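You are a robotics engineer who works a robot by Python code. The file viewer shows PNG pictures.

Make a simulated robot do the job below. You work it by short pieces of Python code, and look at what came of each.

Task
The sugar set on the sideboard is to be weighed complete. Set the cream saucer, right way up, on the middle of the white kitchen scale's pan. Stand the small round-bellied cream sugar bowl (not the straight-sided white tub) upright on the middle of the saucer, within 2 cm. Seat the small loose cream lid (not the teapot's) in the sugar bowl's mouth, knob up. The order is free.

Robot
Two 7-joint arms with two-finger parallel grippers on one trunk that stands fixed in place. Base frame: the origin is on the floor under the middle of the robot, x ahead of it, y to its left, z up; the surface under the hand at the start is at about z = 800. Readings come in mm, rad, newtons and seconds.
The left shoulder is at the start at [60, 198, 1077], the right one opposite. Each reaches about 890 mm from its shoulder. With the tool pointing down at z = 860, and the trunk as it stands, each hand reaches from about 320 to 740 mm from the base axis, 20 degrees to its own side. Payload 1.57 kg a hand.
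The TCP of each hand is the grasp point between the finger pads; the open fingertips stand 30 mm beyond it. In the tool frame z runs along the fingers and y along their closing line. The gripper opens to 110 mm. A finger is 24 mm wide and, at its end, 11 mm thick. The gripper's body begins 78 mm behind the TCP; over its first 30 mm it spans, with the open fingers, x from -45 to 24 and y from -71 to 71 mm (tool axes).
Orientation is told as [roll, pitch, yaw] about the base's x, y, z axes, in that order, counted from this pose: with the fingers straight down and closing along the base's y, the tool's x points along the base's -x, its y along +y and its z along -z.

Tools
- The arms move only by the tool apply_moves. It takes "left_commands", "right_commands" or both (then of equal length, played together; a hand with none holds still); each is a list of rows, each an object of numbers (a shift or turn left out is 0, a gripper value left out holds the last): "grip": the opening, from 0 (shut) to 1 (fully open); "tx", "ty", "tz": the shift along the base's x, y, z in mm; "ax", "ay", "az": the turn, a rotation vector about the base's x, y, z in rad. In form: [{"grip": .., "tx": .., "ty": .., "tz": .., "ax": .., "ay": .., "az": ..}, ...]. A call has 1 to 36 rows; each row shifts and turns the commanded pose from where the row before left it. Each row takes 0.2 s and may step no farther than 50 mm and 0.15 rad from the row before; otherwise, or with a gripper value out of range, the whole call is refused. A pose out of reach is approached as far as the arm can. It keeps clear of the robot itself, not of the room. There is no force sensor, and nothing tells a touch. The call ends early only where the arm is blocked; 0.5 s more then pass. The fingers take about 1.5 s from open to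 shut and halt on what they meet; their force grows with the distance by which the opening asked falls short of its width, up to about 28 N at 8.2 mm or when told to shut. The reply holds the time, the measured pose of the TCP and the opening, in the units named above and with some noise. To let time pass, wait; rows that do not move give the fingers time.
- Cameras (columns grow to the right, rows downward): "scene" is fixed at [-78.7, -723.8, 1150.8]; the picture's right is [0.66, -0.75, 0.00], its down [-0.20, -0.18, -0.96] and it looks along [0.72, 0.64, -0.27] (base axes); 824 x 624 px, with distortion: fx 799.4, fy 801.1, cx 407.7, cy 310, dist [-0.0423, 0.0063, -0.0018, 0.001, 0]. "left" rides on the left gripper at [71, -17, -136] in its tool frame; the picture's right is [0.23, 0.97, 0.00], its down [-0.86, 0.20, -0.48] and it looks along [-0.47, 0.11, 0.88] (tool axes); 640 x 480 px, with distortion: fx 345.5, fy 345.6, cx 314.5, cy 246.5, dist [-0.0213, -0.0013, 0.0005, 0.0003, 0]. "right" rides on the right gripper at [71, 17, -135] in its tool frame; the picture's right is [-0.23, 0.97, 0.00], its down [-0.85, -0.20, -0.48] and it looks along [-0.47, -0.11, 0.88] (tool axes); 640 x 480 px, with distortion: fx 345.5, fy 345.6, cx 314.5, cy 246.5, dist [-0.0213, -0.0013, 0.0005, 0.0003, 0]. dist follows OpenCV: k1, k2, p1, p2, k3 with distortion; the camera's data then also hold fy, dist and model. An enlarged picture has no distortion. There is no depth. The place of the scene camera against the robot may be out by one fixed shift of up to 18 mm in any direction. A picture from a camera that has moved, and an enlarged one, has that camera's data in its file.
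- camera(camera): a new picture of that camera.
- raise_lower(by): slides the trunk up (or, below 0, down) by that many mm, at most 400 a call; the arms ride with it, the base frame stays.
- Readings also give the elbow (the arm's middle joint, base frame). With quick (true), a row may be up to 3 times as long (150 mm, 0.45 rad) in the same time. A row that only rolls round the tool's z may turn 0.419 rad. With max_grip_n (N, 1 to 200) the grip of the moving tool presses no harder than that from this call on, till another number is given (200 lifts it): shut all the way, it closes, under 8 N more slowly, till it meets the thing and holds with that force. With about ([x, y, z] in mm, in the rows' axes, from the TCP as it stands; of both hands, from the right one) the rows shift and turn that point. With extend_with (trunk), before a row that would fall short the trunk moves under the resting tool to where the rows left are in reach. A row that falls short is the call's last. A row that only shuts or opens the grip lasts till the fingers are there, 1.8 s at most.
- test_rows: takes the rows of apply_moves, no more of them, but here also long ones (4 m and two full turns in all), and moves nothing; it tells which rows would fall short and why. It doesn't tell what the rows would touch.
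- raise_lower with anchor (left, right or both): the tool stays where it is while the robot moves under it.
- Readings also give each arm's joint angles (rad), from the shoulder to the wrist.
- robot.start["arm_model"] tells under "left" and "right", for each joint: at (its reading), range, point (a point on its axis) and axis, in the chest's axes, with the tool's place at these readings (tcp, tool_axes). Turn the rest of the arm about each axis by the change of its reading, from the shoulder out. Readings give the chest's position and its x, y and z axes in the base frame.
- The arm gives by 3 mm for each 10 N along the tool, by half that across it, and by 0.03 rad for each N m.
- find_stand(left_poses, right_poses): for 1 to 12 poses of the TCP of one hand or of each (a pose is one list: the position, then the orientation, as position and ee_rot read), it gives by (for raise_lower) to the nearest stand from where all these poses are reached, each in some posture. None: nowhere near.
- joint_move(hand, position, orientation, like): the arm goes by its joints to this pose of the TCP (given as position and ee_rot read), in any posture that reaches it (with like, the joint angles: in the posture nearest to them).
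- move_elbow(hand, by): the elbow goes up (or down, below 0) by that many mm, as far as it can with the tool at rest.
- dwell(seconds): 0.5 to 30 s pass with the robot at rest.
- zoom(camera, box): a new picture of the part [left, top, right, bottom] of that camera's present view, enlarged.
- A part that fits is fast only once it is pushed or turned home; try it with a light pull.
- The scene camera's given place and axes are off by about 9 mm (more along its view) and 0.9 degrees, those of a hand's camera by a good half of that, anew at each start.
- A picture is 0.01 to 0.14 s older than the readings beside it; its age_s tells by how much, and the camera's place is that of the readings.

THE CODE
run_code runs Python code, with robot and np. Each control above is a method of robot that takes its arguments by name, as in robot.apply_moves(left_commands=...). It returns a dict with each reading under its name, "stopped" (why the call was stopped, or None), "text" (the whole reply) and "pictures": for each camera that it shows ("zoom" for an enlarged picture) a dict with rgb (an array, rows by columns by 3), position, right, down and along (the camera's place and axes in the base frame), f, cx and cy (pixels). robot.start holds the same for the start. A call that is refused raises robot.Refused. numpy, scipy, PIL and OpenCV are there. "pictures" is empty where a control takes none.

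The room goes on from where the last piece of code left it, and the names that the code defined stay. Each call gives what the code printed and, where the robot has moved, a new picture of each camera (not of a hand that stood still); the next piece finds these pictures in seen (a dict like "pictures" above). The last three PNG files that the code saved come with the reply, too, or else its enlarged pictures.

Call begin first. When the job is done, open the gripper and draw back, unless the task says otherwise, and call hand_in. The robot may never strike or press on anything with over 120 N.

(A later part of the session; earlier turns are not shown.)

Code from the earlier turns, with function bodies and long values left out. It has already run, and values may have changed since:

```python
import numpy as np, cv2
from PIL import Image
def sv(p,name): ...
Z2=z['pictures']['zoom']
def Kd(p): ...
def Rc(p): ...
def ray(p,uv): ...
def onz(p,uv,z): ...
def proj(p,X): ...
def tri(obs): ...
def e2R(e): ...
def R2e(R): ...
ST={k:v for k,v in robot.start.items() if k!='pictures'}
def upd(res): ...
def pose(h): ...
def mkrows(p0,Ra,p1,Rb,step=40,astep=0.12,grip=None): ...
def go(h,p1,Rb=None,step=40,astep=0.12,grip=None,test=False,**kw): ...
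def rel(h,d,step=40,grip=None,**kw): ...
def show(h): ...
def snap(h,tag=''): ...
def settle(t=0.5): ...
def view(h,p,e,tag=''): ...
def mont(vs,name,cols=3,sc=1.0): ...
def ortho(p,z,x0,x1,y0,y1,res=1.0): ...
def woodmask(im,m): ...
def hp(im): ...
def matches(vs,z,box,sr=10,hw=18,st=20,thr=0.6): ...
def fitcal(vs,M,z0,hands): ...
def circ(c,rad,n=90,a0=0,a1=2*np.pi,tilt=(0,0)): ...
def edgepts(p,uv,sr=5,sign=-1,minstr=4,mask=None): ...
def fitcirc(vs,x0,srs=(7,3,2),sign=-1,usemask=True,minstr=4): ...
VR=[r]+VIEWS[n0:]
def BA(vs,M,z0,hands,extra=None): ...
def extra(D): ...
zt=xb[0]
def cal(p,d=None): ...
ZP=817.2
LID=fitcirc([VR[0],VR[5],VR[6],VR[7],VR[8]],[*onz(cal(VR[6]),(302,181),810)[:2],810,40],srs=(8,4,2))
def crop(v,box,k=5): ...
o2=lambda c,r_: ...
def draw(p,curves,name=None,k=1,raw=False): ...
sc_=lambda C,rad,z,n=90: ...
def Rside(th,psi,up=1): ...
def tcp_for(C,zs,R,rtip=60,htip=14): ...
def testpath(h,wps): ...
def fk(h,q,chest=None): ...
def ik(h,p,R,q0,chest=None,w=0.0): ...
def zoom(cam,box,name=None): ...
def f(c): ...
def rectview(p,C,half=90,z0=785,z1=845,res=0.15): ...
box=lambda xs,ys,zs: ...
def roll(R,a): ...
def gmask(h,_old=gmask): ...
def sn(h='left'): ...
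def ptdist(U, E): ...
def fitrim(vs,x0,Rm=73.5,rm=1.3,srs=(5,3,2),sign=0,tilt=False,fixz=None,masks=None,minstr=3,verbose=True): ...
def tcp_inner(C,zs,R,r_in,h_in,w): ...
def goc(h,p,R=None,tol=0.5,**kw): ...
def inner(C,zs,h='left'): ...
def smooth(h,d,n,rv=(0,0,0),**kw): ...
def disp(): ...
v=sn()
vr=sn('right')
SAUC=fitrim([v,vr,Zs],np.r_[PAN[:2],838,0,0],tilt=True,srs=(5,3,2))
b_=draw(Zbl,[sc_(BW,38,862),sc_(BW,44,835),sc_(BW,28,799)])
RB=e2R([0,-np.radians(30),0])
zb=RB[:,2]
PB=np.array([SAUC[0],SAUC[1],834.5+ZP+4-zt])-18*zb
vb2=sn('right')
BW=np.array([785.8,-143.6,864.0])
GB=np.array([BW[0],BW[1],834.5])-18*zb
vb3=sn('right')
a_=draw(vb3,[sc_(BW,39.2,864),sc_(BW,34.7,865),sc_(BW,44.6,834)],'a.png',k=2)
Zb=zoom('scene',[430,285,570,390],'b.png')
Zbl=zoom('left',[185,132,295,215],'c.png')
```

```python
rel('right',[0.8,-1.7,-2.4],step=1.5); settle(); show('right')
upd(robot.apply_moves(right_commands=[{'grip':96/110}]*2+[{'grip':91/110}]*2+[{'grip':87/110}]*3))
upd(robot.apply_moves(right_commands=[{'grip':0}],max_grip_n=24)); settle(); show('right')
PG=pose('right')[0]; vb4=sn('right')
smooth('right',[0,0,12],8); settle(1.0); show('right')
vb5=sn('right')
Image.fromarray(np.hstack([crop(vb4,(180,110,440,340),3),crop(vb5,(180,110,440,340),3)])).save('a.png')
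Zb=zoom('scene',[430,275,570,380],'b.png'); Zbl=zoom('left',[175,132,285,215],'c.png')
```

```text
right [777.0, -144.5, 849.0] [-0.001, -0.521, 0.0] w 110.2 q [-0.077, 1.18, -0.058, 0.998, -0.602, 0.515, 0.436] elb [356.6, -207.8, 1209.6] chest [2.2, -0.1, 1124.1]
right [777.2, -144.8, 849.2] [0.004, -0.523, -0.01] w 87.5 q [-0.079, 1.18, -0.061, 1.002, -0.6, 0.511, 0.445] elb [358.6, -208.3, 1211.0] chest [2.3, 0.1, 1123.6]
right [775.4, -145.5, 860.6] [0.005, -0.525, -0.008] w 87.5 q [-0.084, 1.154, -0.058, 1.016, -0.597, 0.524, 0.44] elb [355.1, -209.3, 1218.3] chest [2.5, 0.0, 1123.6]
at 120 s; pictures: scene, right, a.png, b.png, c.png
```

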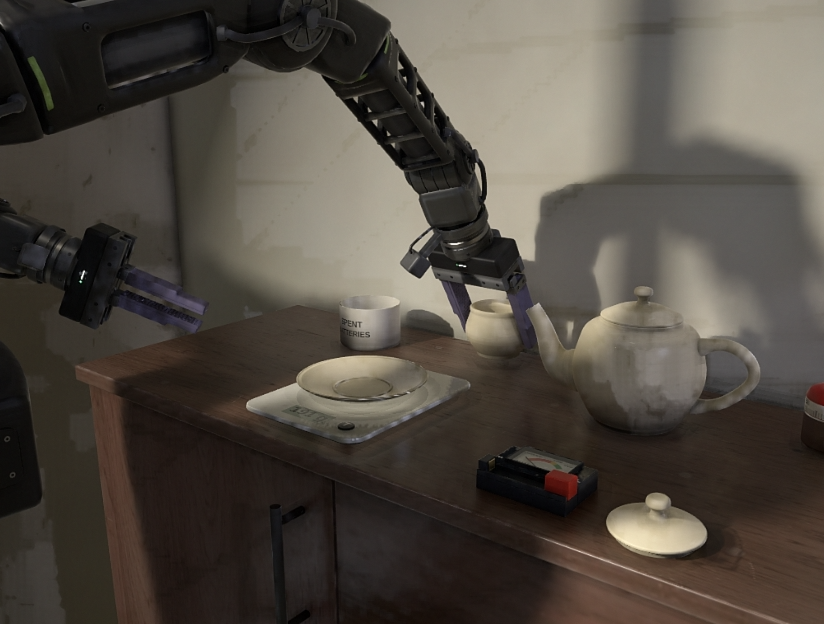

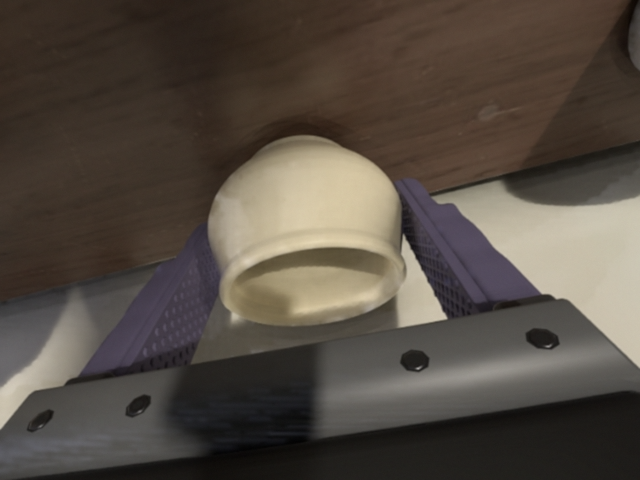

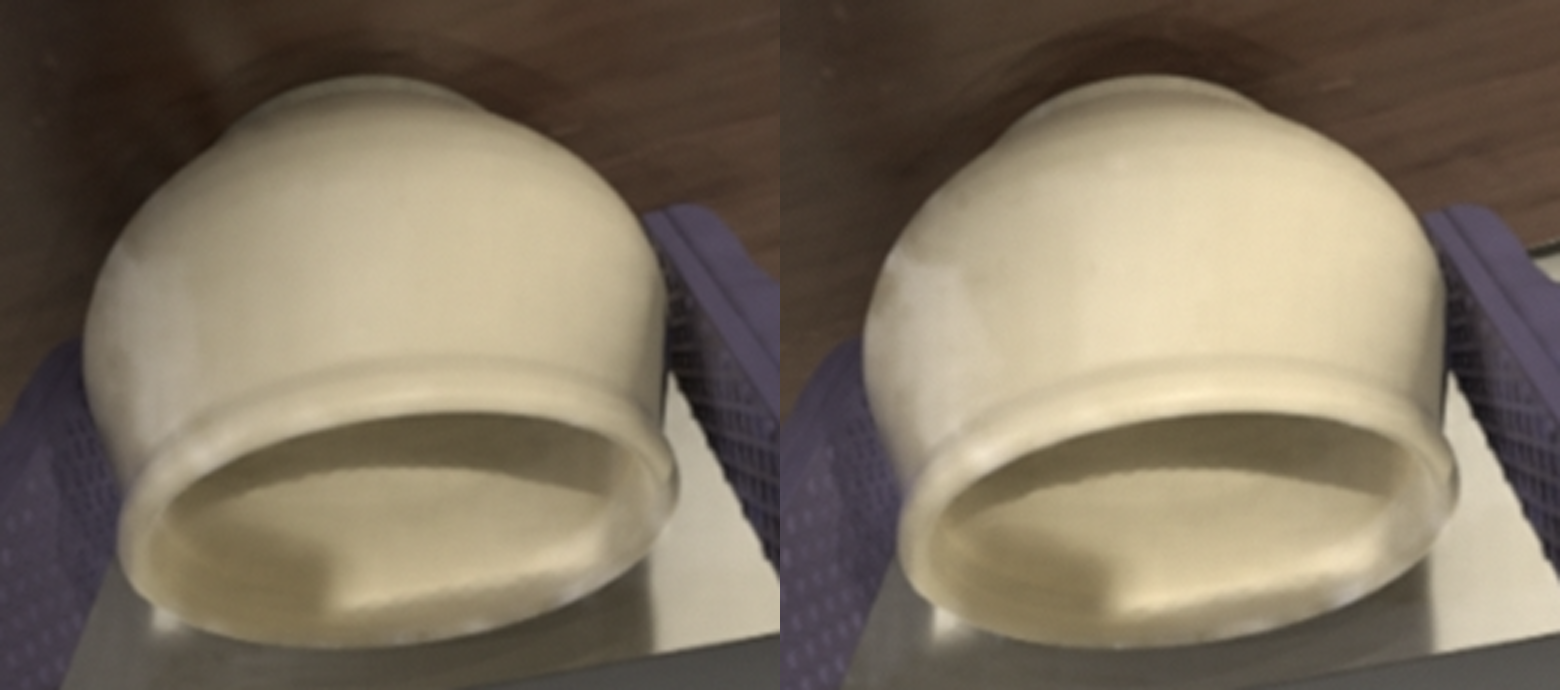

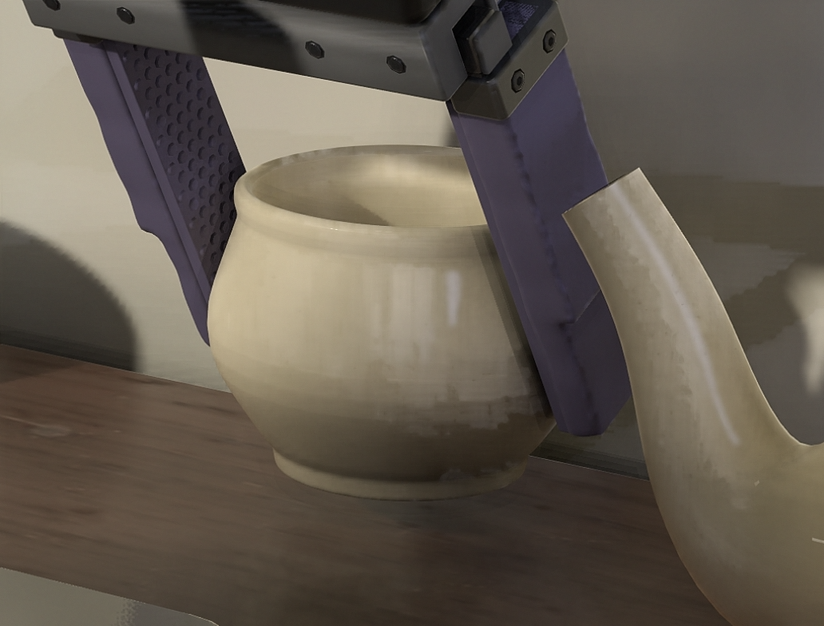

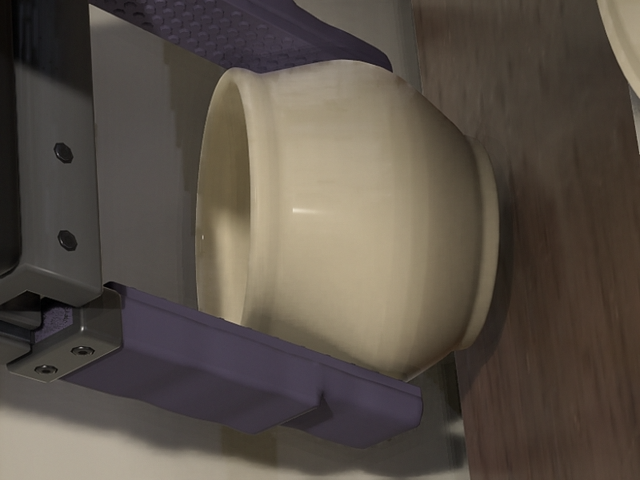

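```python
smooth('right',[-5,3,60],10); settle(); show('right')
tg=np.array([SAUC[0]-8.6,SAUC[1],921.])
print(go('right',tg,test=True)['text'])
smooth('right',tg-pose('right')[0],22); settle(); show('right')
smooth('right',[0,0,-20],8); settle(); show('right')
Zs=zoom('scene',[280,290,450,420]); Zl=zoom('left',[215,0,385,165]); vr=sn('right')
p=pose('right')[0]; BC=p+[8.6,0,0]; zb0=p[2]-50.3
cur=lambda: [sc_(SAUC,74.8,837.5),sc_(SAUC,30.5,822),sc_(BC,28.7,zb0),sc_(BC,39.2,zb0+65)]
draw(Zs,cur(),'a.png'); draw(Zl,cur(),'b.png'); draw(vr,cur(),'c.png',k=2);
```

```text
right [771.1, -141.5, 919.9] [0.006, -0.524, -0.007] w 87.5 q [-0.101, 1.028, -0.014, 1.072, -0.616, 0.609, 0.447] elb [338.3, -212.3, 1251.4] chest [2.7, 0.3, 1122.6]
every row is in reach
right [536.6, -125.2, 922.1] [0.004, -0.524, -0.009] w 87.5 q [-0.853, 0.579, -0.723, 2.183, -0.894, 0.096, 1.091] elb [203.4, -160.4, 1396.2] chest [1.6, 1.1, 1122.0]
right [536.6, -123.8, 902.9] [0.004, -0.524, -0.009] w 87.5 q [-0.883, 0.672, -0.773, 2.183, -0.878, 0.01, 1.119] elb [212.7, -136.8, 1386.6] chest [1.6, 1.1, 1122.0]
at 130 s; pictures: scene, right, a.png, b.png, c.png
```

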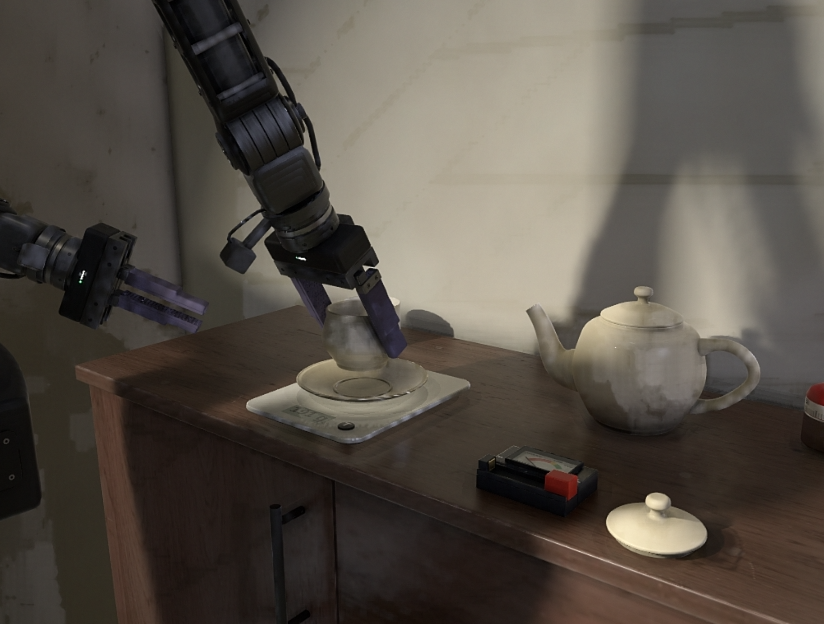

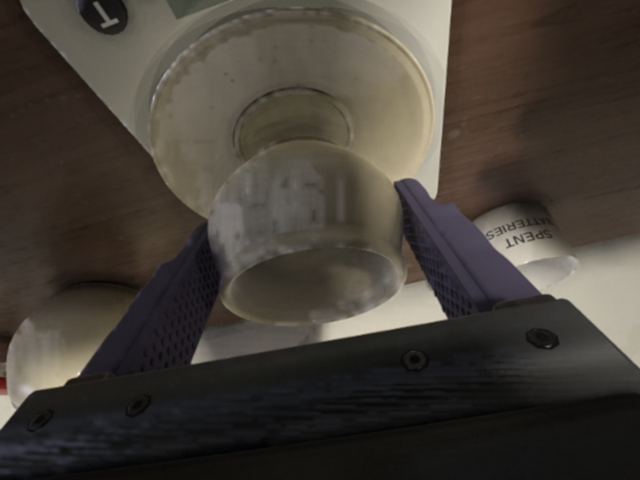

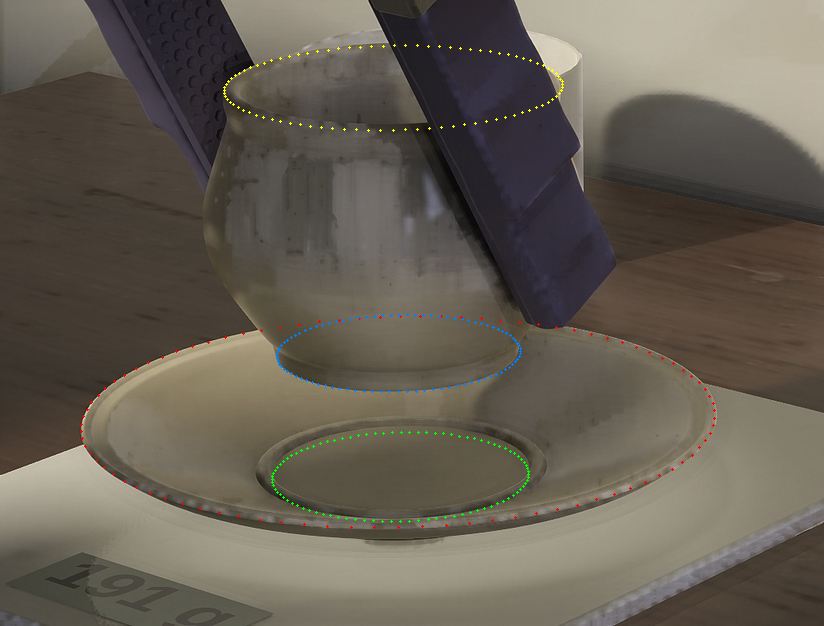

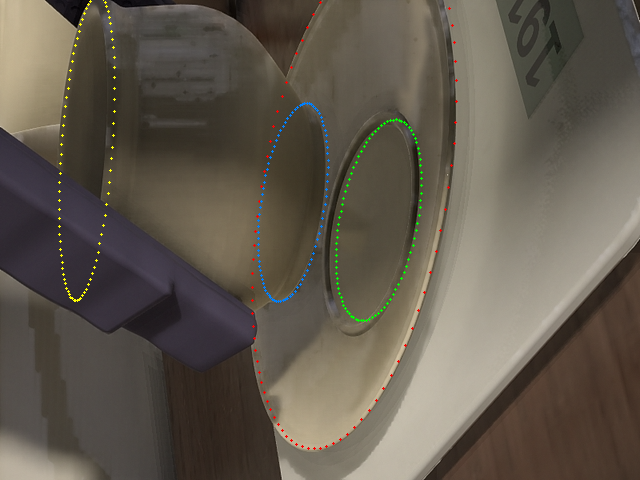

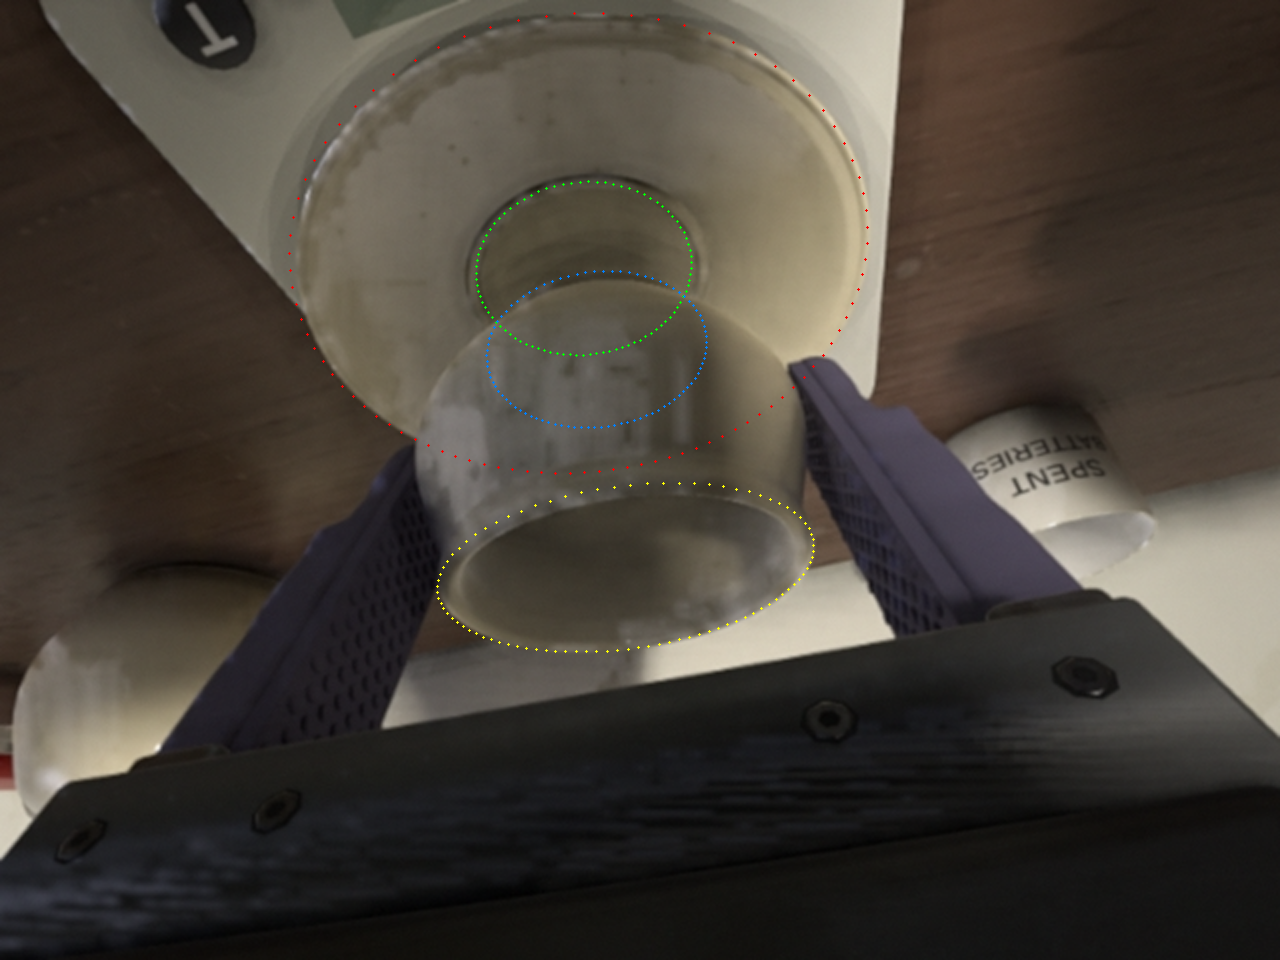

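```python
smooth('right',[-1.0,-0.6,876.5-pose('right')[0][2]],12); settle(); show('right')
Zs=zoom('scene',[290,315,440,430]); Zl=zoom('left',[225,0,385,165]); vr=sn('right')
p=pose('right')[0]; BC=p+[8.6,0,0]; zb0=p[2]-50.3
draw(Zs,cur(),'a.png'); sv(Zl,'b.png'); Zr=zoom('right',[230,90,380,200],'c.png')
```

```text
right [534.7, -124.7, 876.8] [0.006, -0.525, -0.008] w 87.5 q [-0.908, 0.791, -0.824, 2.183, -0.829, -0.099, 1.133] elb [227.2, -108.3, 1370.3] chest [1.6, 1.2, 1122.0]
at 133 s; pictures: scene, right, a.png, b.png, c.png
```

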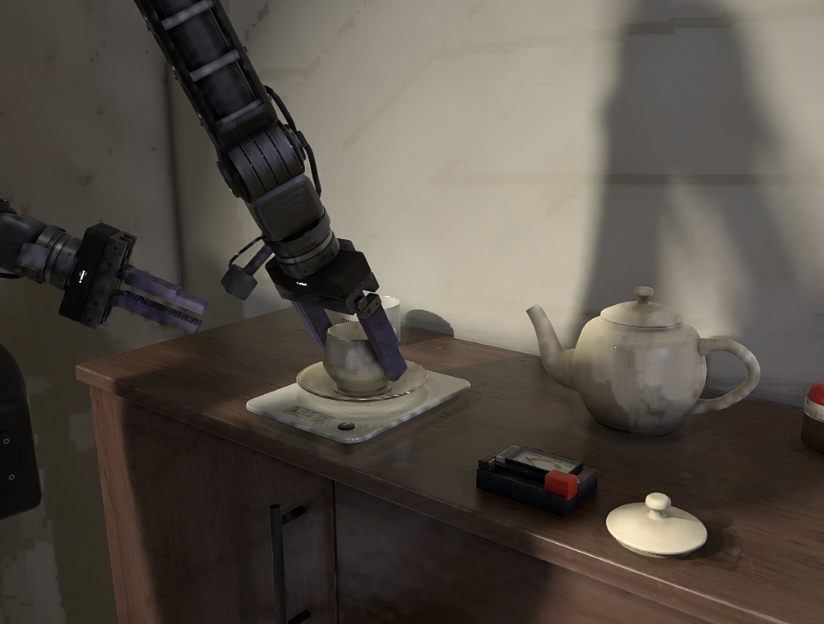

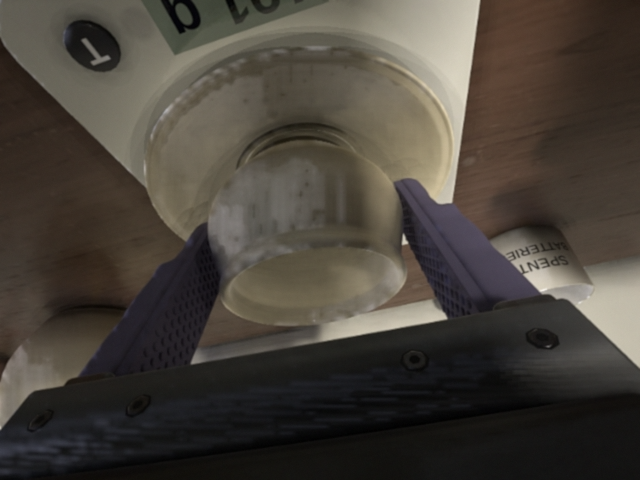

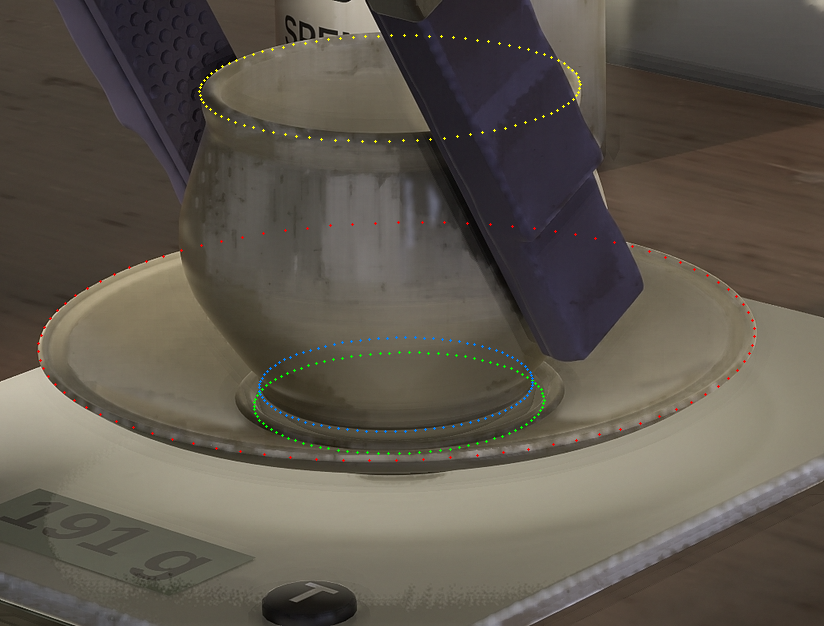

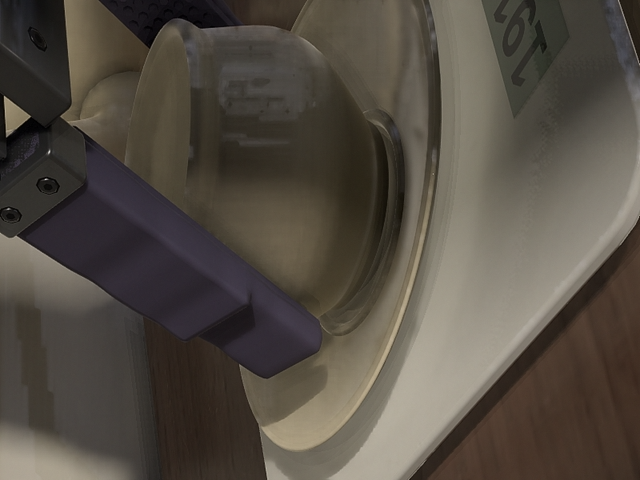

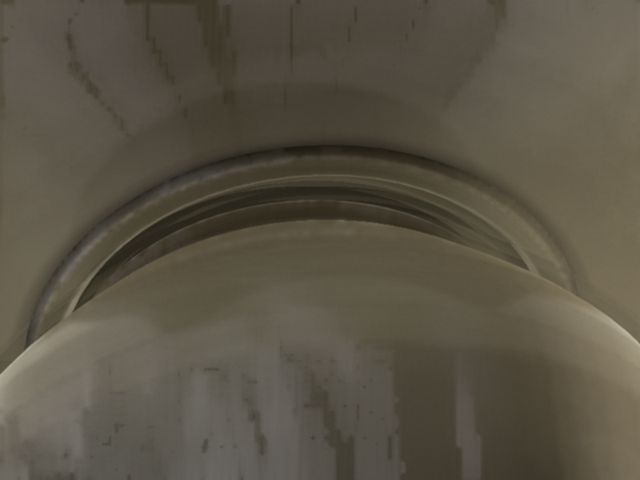

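```python
def disp2():
    p=zoom('scene',[270,390,370,440]); im=p['rgb'].astype(float)
    im=np.clip((im-30)*2.2,0,255).astype(np.uint8); return cv2.resize(im,None,fx=.5,fy=.5,interpolation=cv2.INTER_AREA)
ims=[]
for k in range(3):
    rel('right',[0.1,0,-1.3],step=0.7); settle(); print(ST['right_position']); ims.append(disp2())
Image.fromarray(np.hstack(ims)).save('b.png')
Zs=zoom('scene',[290,315,440,430],'a.png'); Zr=zoom('right',[230,90,380,200],'c.png')
```

```text
[534.8, -125.5, 875.3]
[536.6, -123.4, 872.7]
[536.6, -123.4, 872.6]
at 137 s; pictures: scene, right, b.png, a.png, c.png
```

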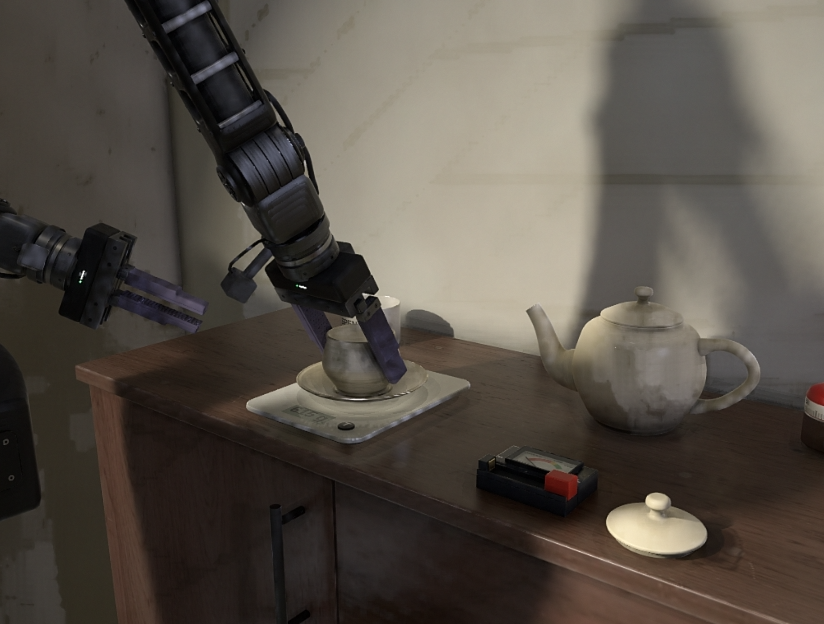

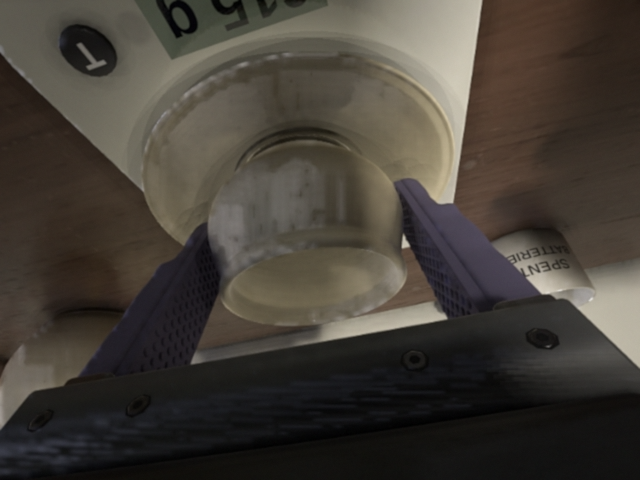

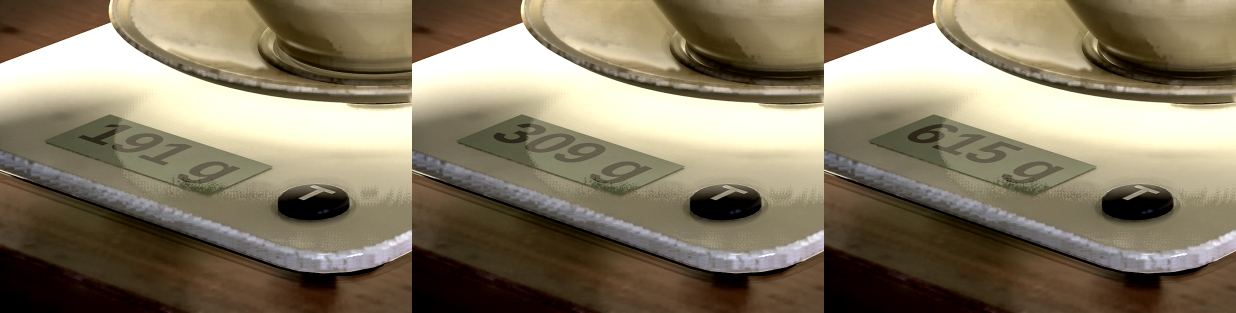

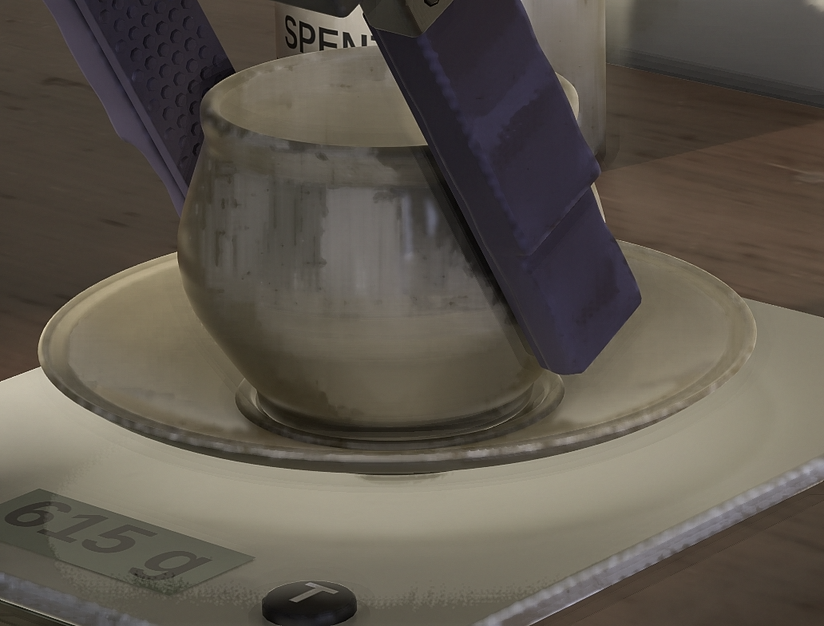

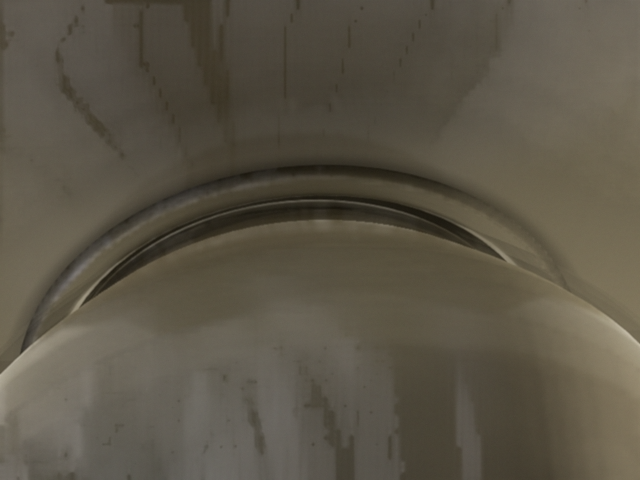

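```python
upd(robot.apply_moves(right_commands=[{'grip':88/110}]*3+[{'grip':93/110}]*3+[{'grip':100/110}]*3)); settle(); show('right')
ims=[disp2()]
assert ST['right_width']>97
smooth('right',-zb*25,8)
upd(robot.apply_moves(right_commands=[{'grip':1.0}]*2))
smooth('right',-zb*70,10); settle(); show('right'); ims.append(disp2())
Image.fromarray(np.hstack(ims)).save('b.png')
Zs=zoom('scene',[290,315,440,430]); Zl=zoom('left',[225,0,385,165]); vr=sn('right')
BC=SAUC[:2]; zb0=822.3
draw(Zs,cur(),'a.png'); draw(Zl,cur(),'c.png');
```

```text
right [537.0, -124.3, 872.2] [0.001, -0.523, -0.006] w 99.5 q [-0.925, 0.824, -0.845, 2.176, -0.927, -0.119, 1.25] elb [228.0, -97.3, 1364.6] chest [1.5, 1.2, 1121.6]
right [488.8, -125.0, 953.7] [0.006, -0.528, -0.009] w 109.4 q [-1.101, 0.415, -0.895, 2.346, -0.962, 0.162, 1.161] elb [149.6, -180.7, 1416.6] chest [1.2, 1.0, 1121.6]
at 145 s; pictures: scene, right, b.png, a.png, c.png
```

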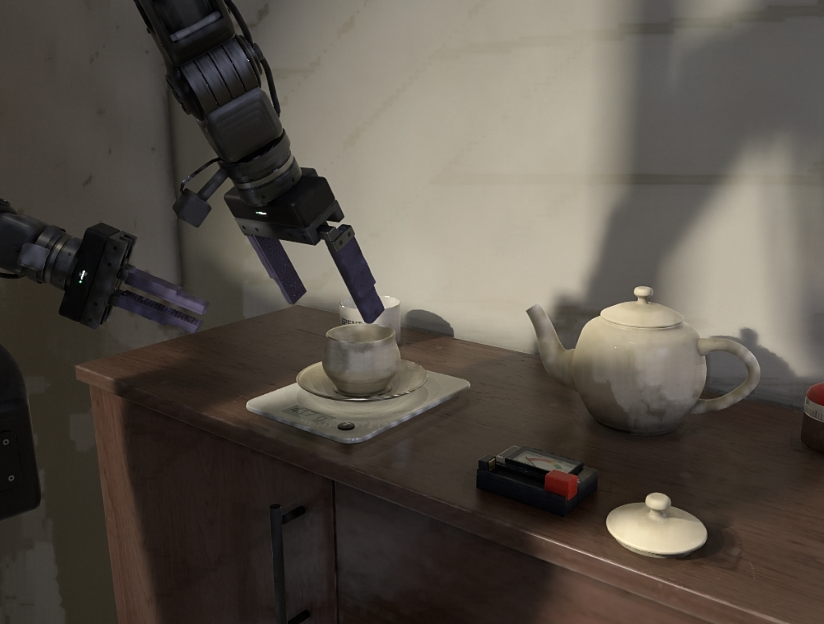

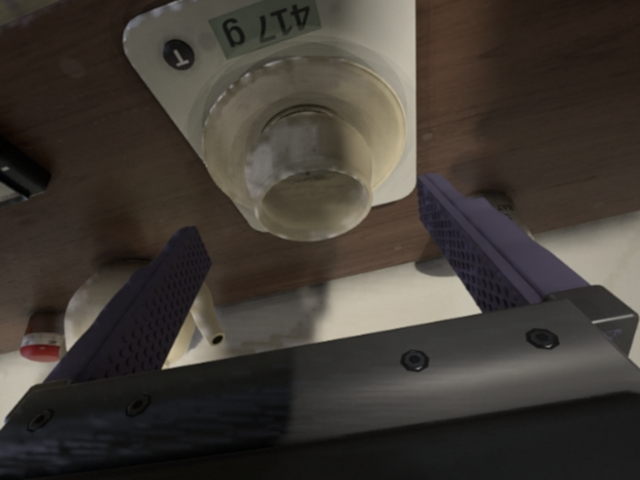

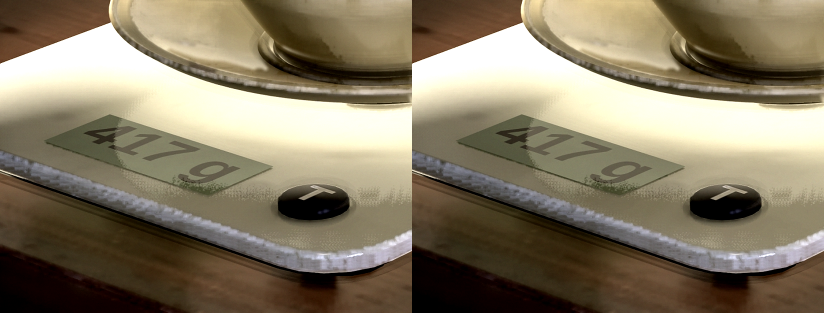

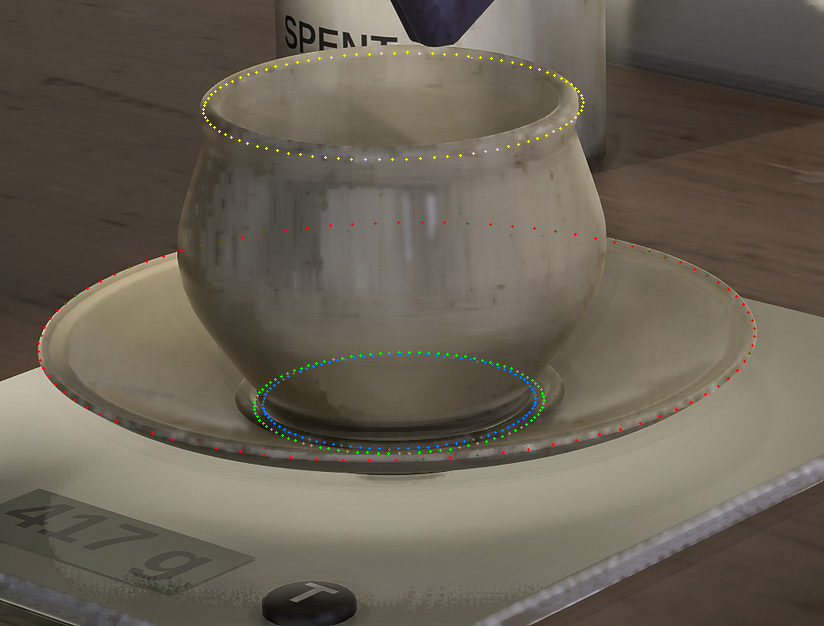

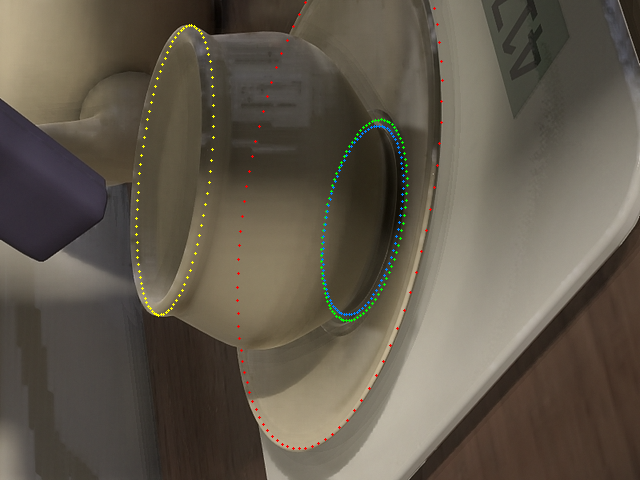

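```python
RD=e2R([0,0,0])
go('right',[560,-130,1000],RD,step=25,astep=0.08); settle(); show('right'); vt=sn('right'); Zt=zoom('right',[210,60,410,210],'b.png')
Zs=zoom('scene',[290,315,440,430])
draw(Zt,[sc_(SAUC,74.8,837.5),sc_(SAUC,39.2,888),sc_(SAUC,34.7,888)],'b.png')
go('right',[500,-480,990],RD,step=35); settle(); show('right'); vl1=sn('right')
go('right',[LID[0],LID[1],915],RD,step=25,grip=50/110); settle(); show('right'); vl2=sn('right')
m=np.ones((480,640),np.uint8); m[185:,:]=0
LID2=fitcirc([vl1],LID,srs=(4,2))
draw(vl2,[sc_(LID,39.4,808),sc_(LID,9.7,831)],'a.png',k=2);
```

```text
right [560.0, -130.8, 1000.0] [0.003, -0.001, 0.009] w 109.4 q [-0.396, 0.614, -0.262, 1.513, -0.216, 1.1, 0.274] elb [254.2, -210.3, 1364.0] chest [1.7, 1.0, 1121.6]
right [500.7, -477.0, 992.0] [-0.006, 0.002, -0.008] w 109.4 q [0.187, 0.454, -0.387, 1.438, -0.159, 1.103, -0.456] elb [220.1, -330.4, 1353.9] chest [1.6, -0.8, 1121.4]
right [492.6, -504.1, 914.8] [0.002, 0.004, 0.002] w 50.6 q [0.305, 0.579, -0.372, 1.443, -0.106, 0.956, -0.548] elb [244.9, -349.5, 1321.2] chest [1.6, -0.9, 1121.4]
circle [ 431.271 -458.184 1118.477    0.   ] res 5.273896386258821e-09 3
at 154 s; pictures: scene, right, b.png, a.png
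```

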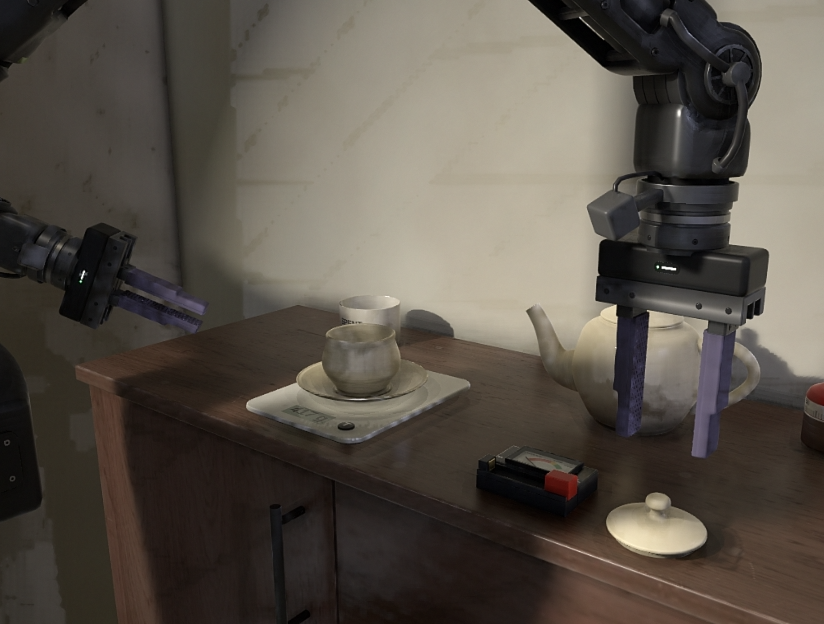

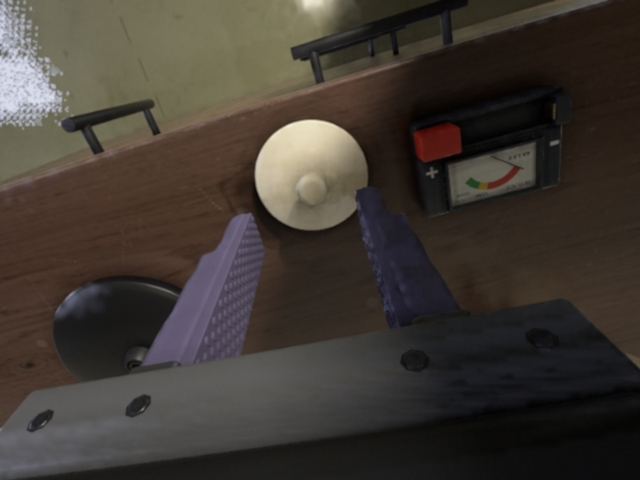

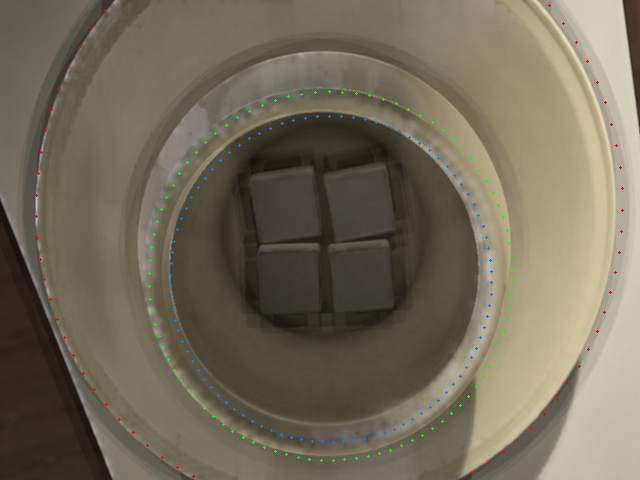

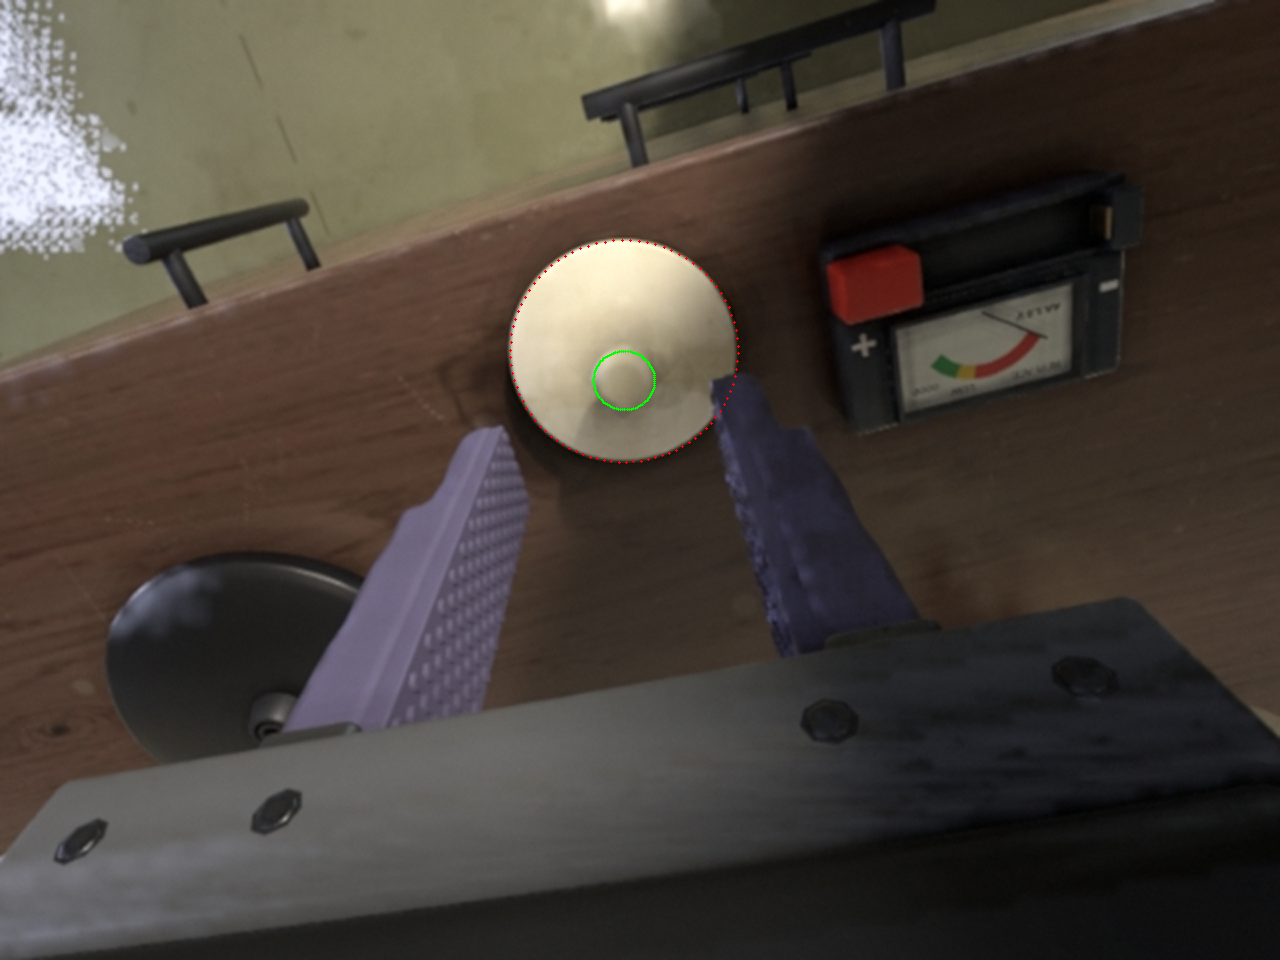

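```python
GL=np.array([LID[0]-0.2,LID[1]-0.2,852.5])
upd(robot.apply_moves(right_commands=[{'grip':36/110}]*2))
smooth('right',GL+[0,0,15]-pose('right')[0],10); settle(); show('right')
smooth('right',GL-pose('right')[0],6); settle(); show('right')
Zs=zoom('scene',[590,460,730,570]); vl3=sn('right')
p0,Ra=pose('right'); w=ST['right_width']/2
tips=[p0+Ra@[x,y,30] for x in(-12,12) for y in(-w-11,-w,w,w+11)]
draw(Zs,[sc_(LID,39.4,808.5),tips],'a.png')
Zr=zoom('right',[230,150,410,285]); draw(Zr,[sc_(LID,39.4,808),sc_(LID,9.7,831),tips],'b.png');
```

```text
right [493.1, -502.4, 867.3] [0.001, 0.002, 0.001] w 35.6 q [0.342, 0.663, -0.358, 1.445, -0.091, 0.867, -0.555] elb [262.0, -354.0, 1302.9] chest [1.6, -0.9, 1121.4]
right [495.8, -502.3, 852.1] [0.001, 0.006, 0.002] w 35.6 q [0.354, 0.695, -0.353, 1.438, -0.086, 0.841, -0.557] elb [266.7, -355.7, 1292.6] chest [1.6, -0.9, 1121.4]
at 160 s; pictures: scene, right, a.png, b.png
```

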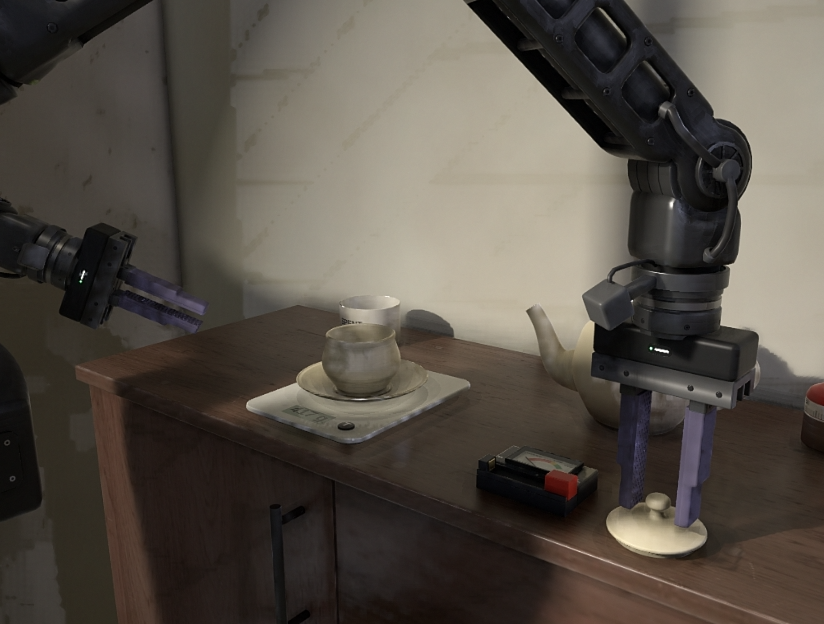

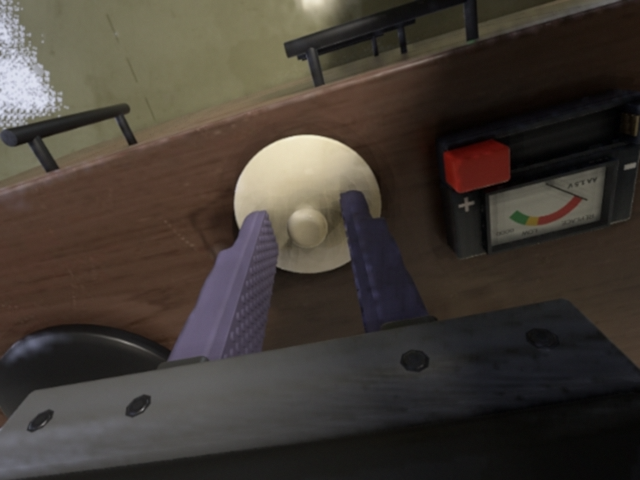

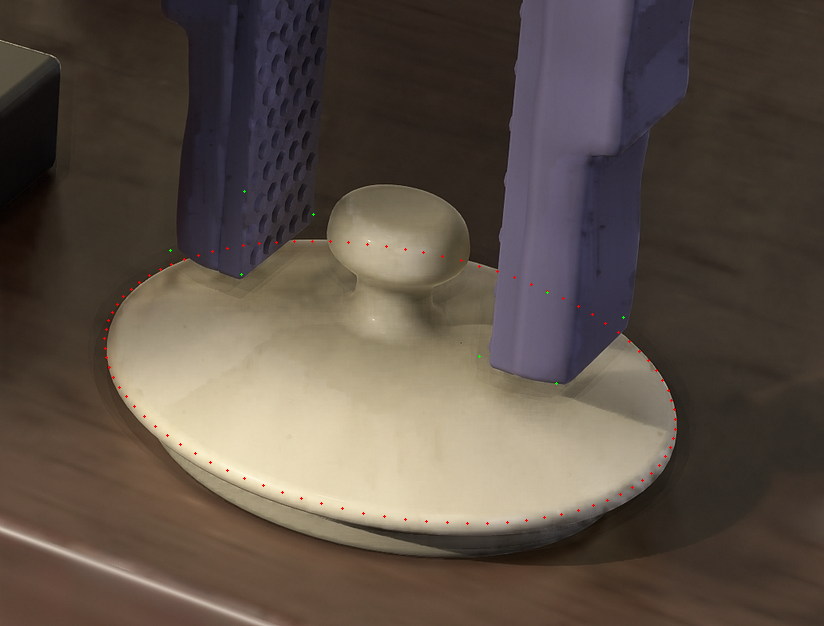

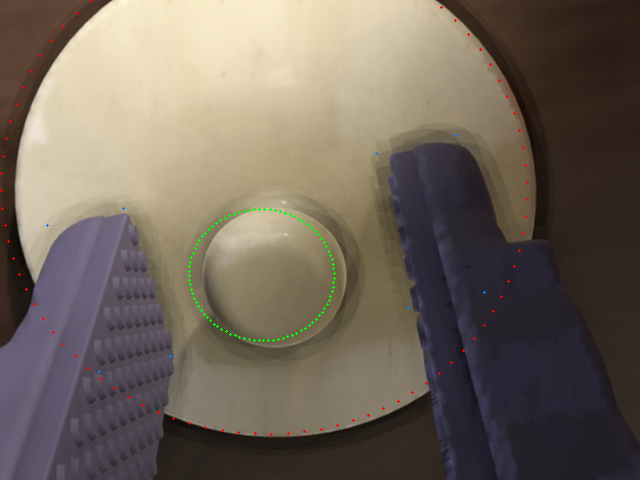

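```python
upd(robot.apply_moves(right_commands=[{'grip':25/110}]*2+[{'grip':21/110}]*2+[{'grip':17.5/110}]*3))
upd(robot.apply_moves(right_commands=[{'grip':0}],max_grip_n=20)); settle(); show('right'); PL=pose('right')[0]
smooth('right',[0,0,15],8); settle(1.0); show('right')
Zs=zoom('scene',[590,450,730,560]); vl4=sn('right')
p0,Ra=pose('right')
draw(Zs,[sc_(LID,39.4,808.5+p0[2]-PL[2]),sc_(LID,32,799+p0[2]-PL[2])],'a.png');
```

```text
right [496.9, -502.4, 851.4] [0.0, 0.002, 0.003] w 18.8 q [0.354, 0.693, -0.353, 1.443, -0.086, 0.836, -0.557] elb [263.3, -355.5, 1294.4] chest [1.7, -1.0, 1121.4]
right [495.7, -502.5, 865.7] [0.0, 0.002, 0.003] w 18.8 q [0.342, 0.663, -0.356, 1.445, -0.093, 0.864, -0.553] elb [259.4, -353.2, 1300.0] chest [1.7, -1.0, 1121.4]
at 166 s; pictures: scene, right, a.png
```

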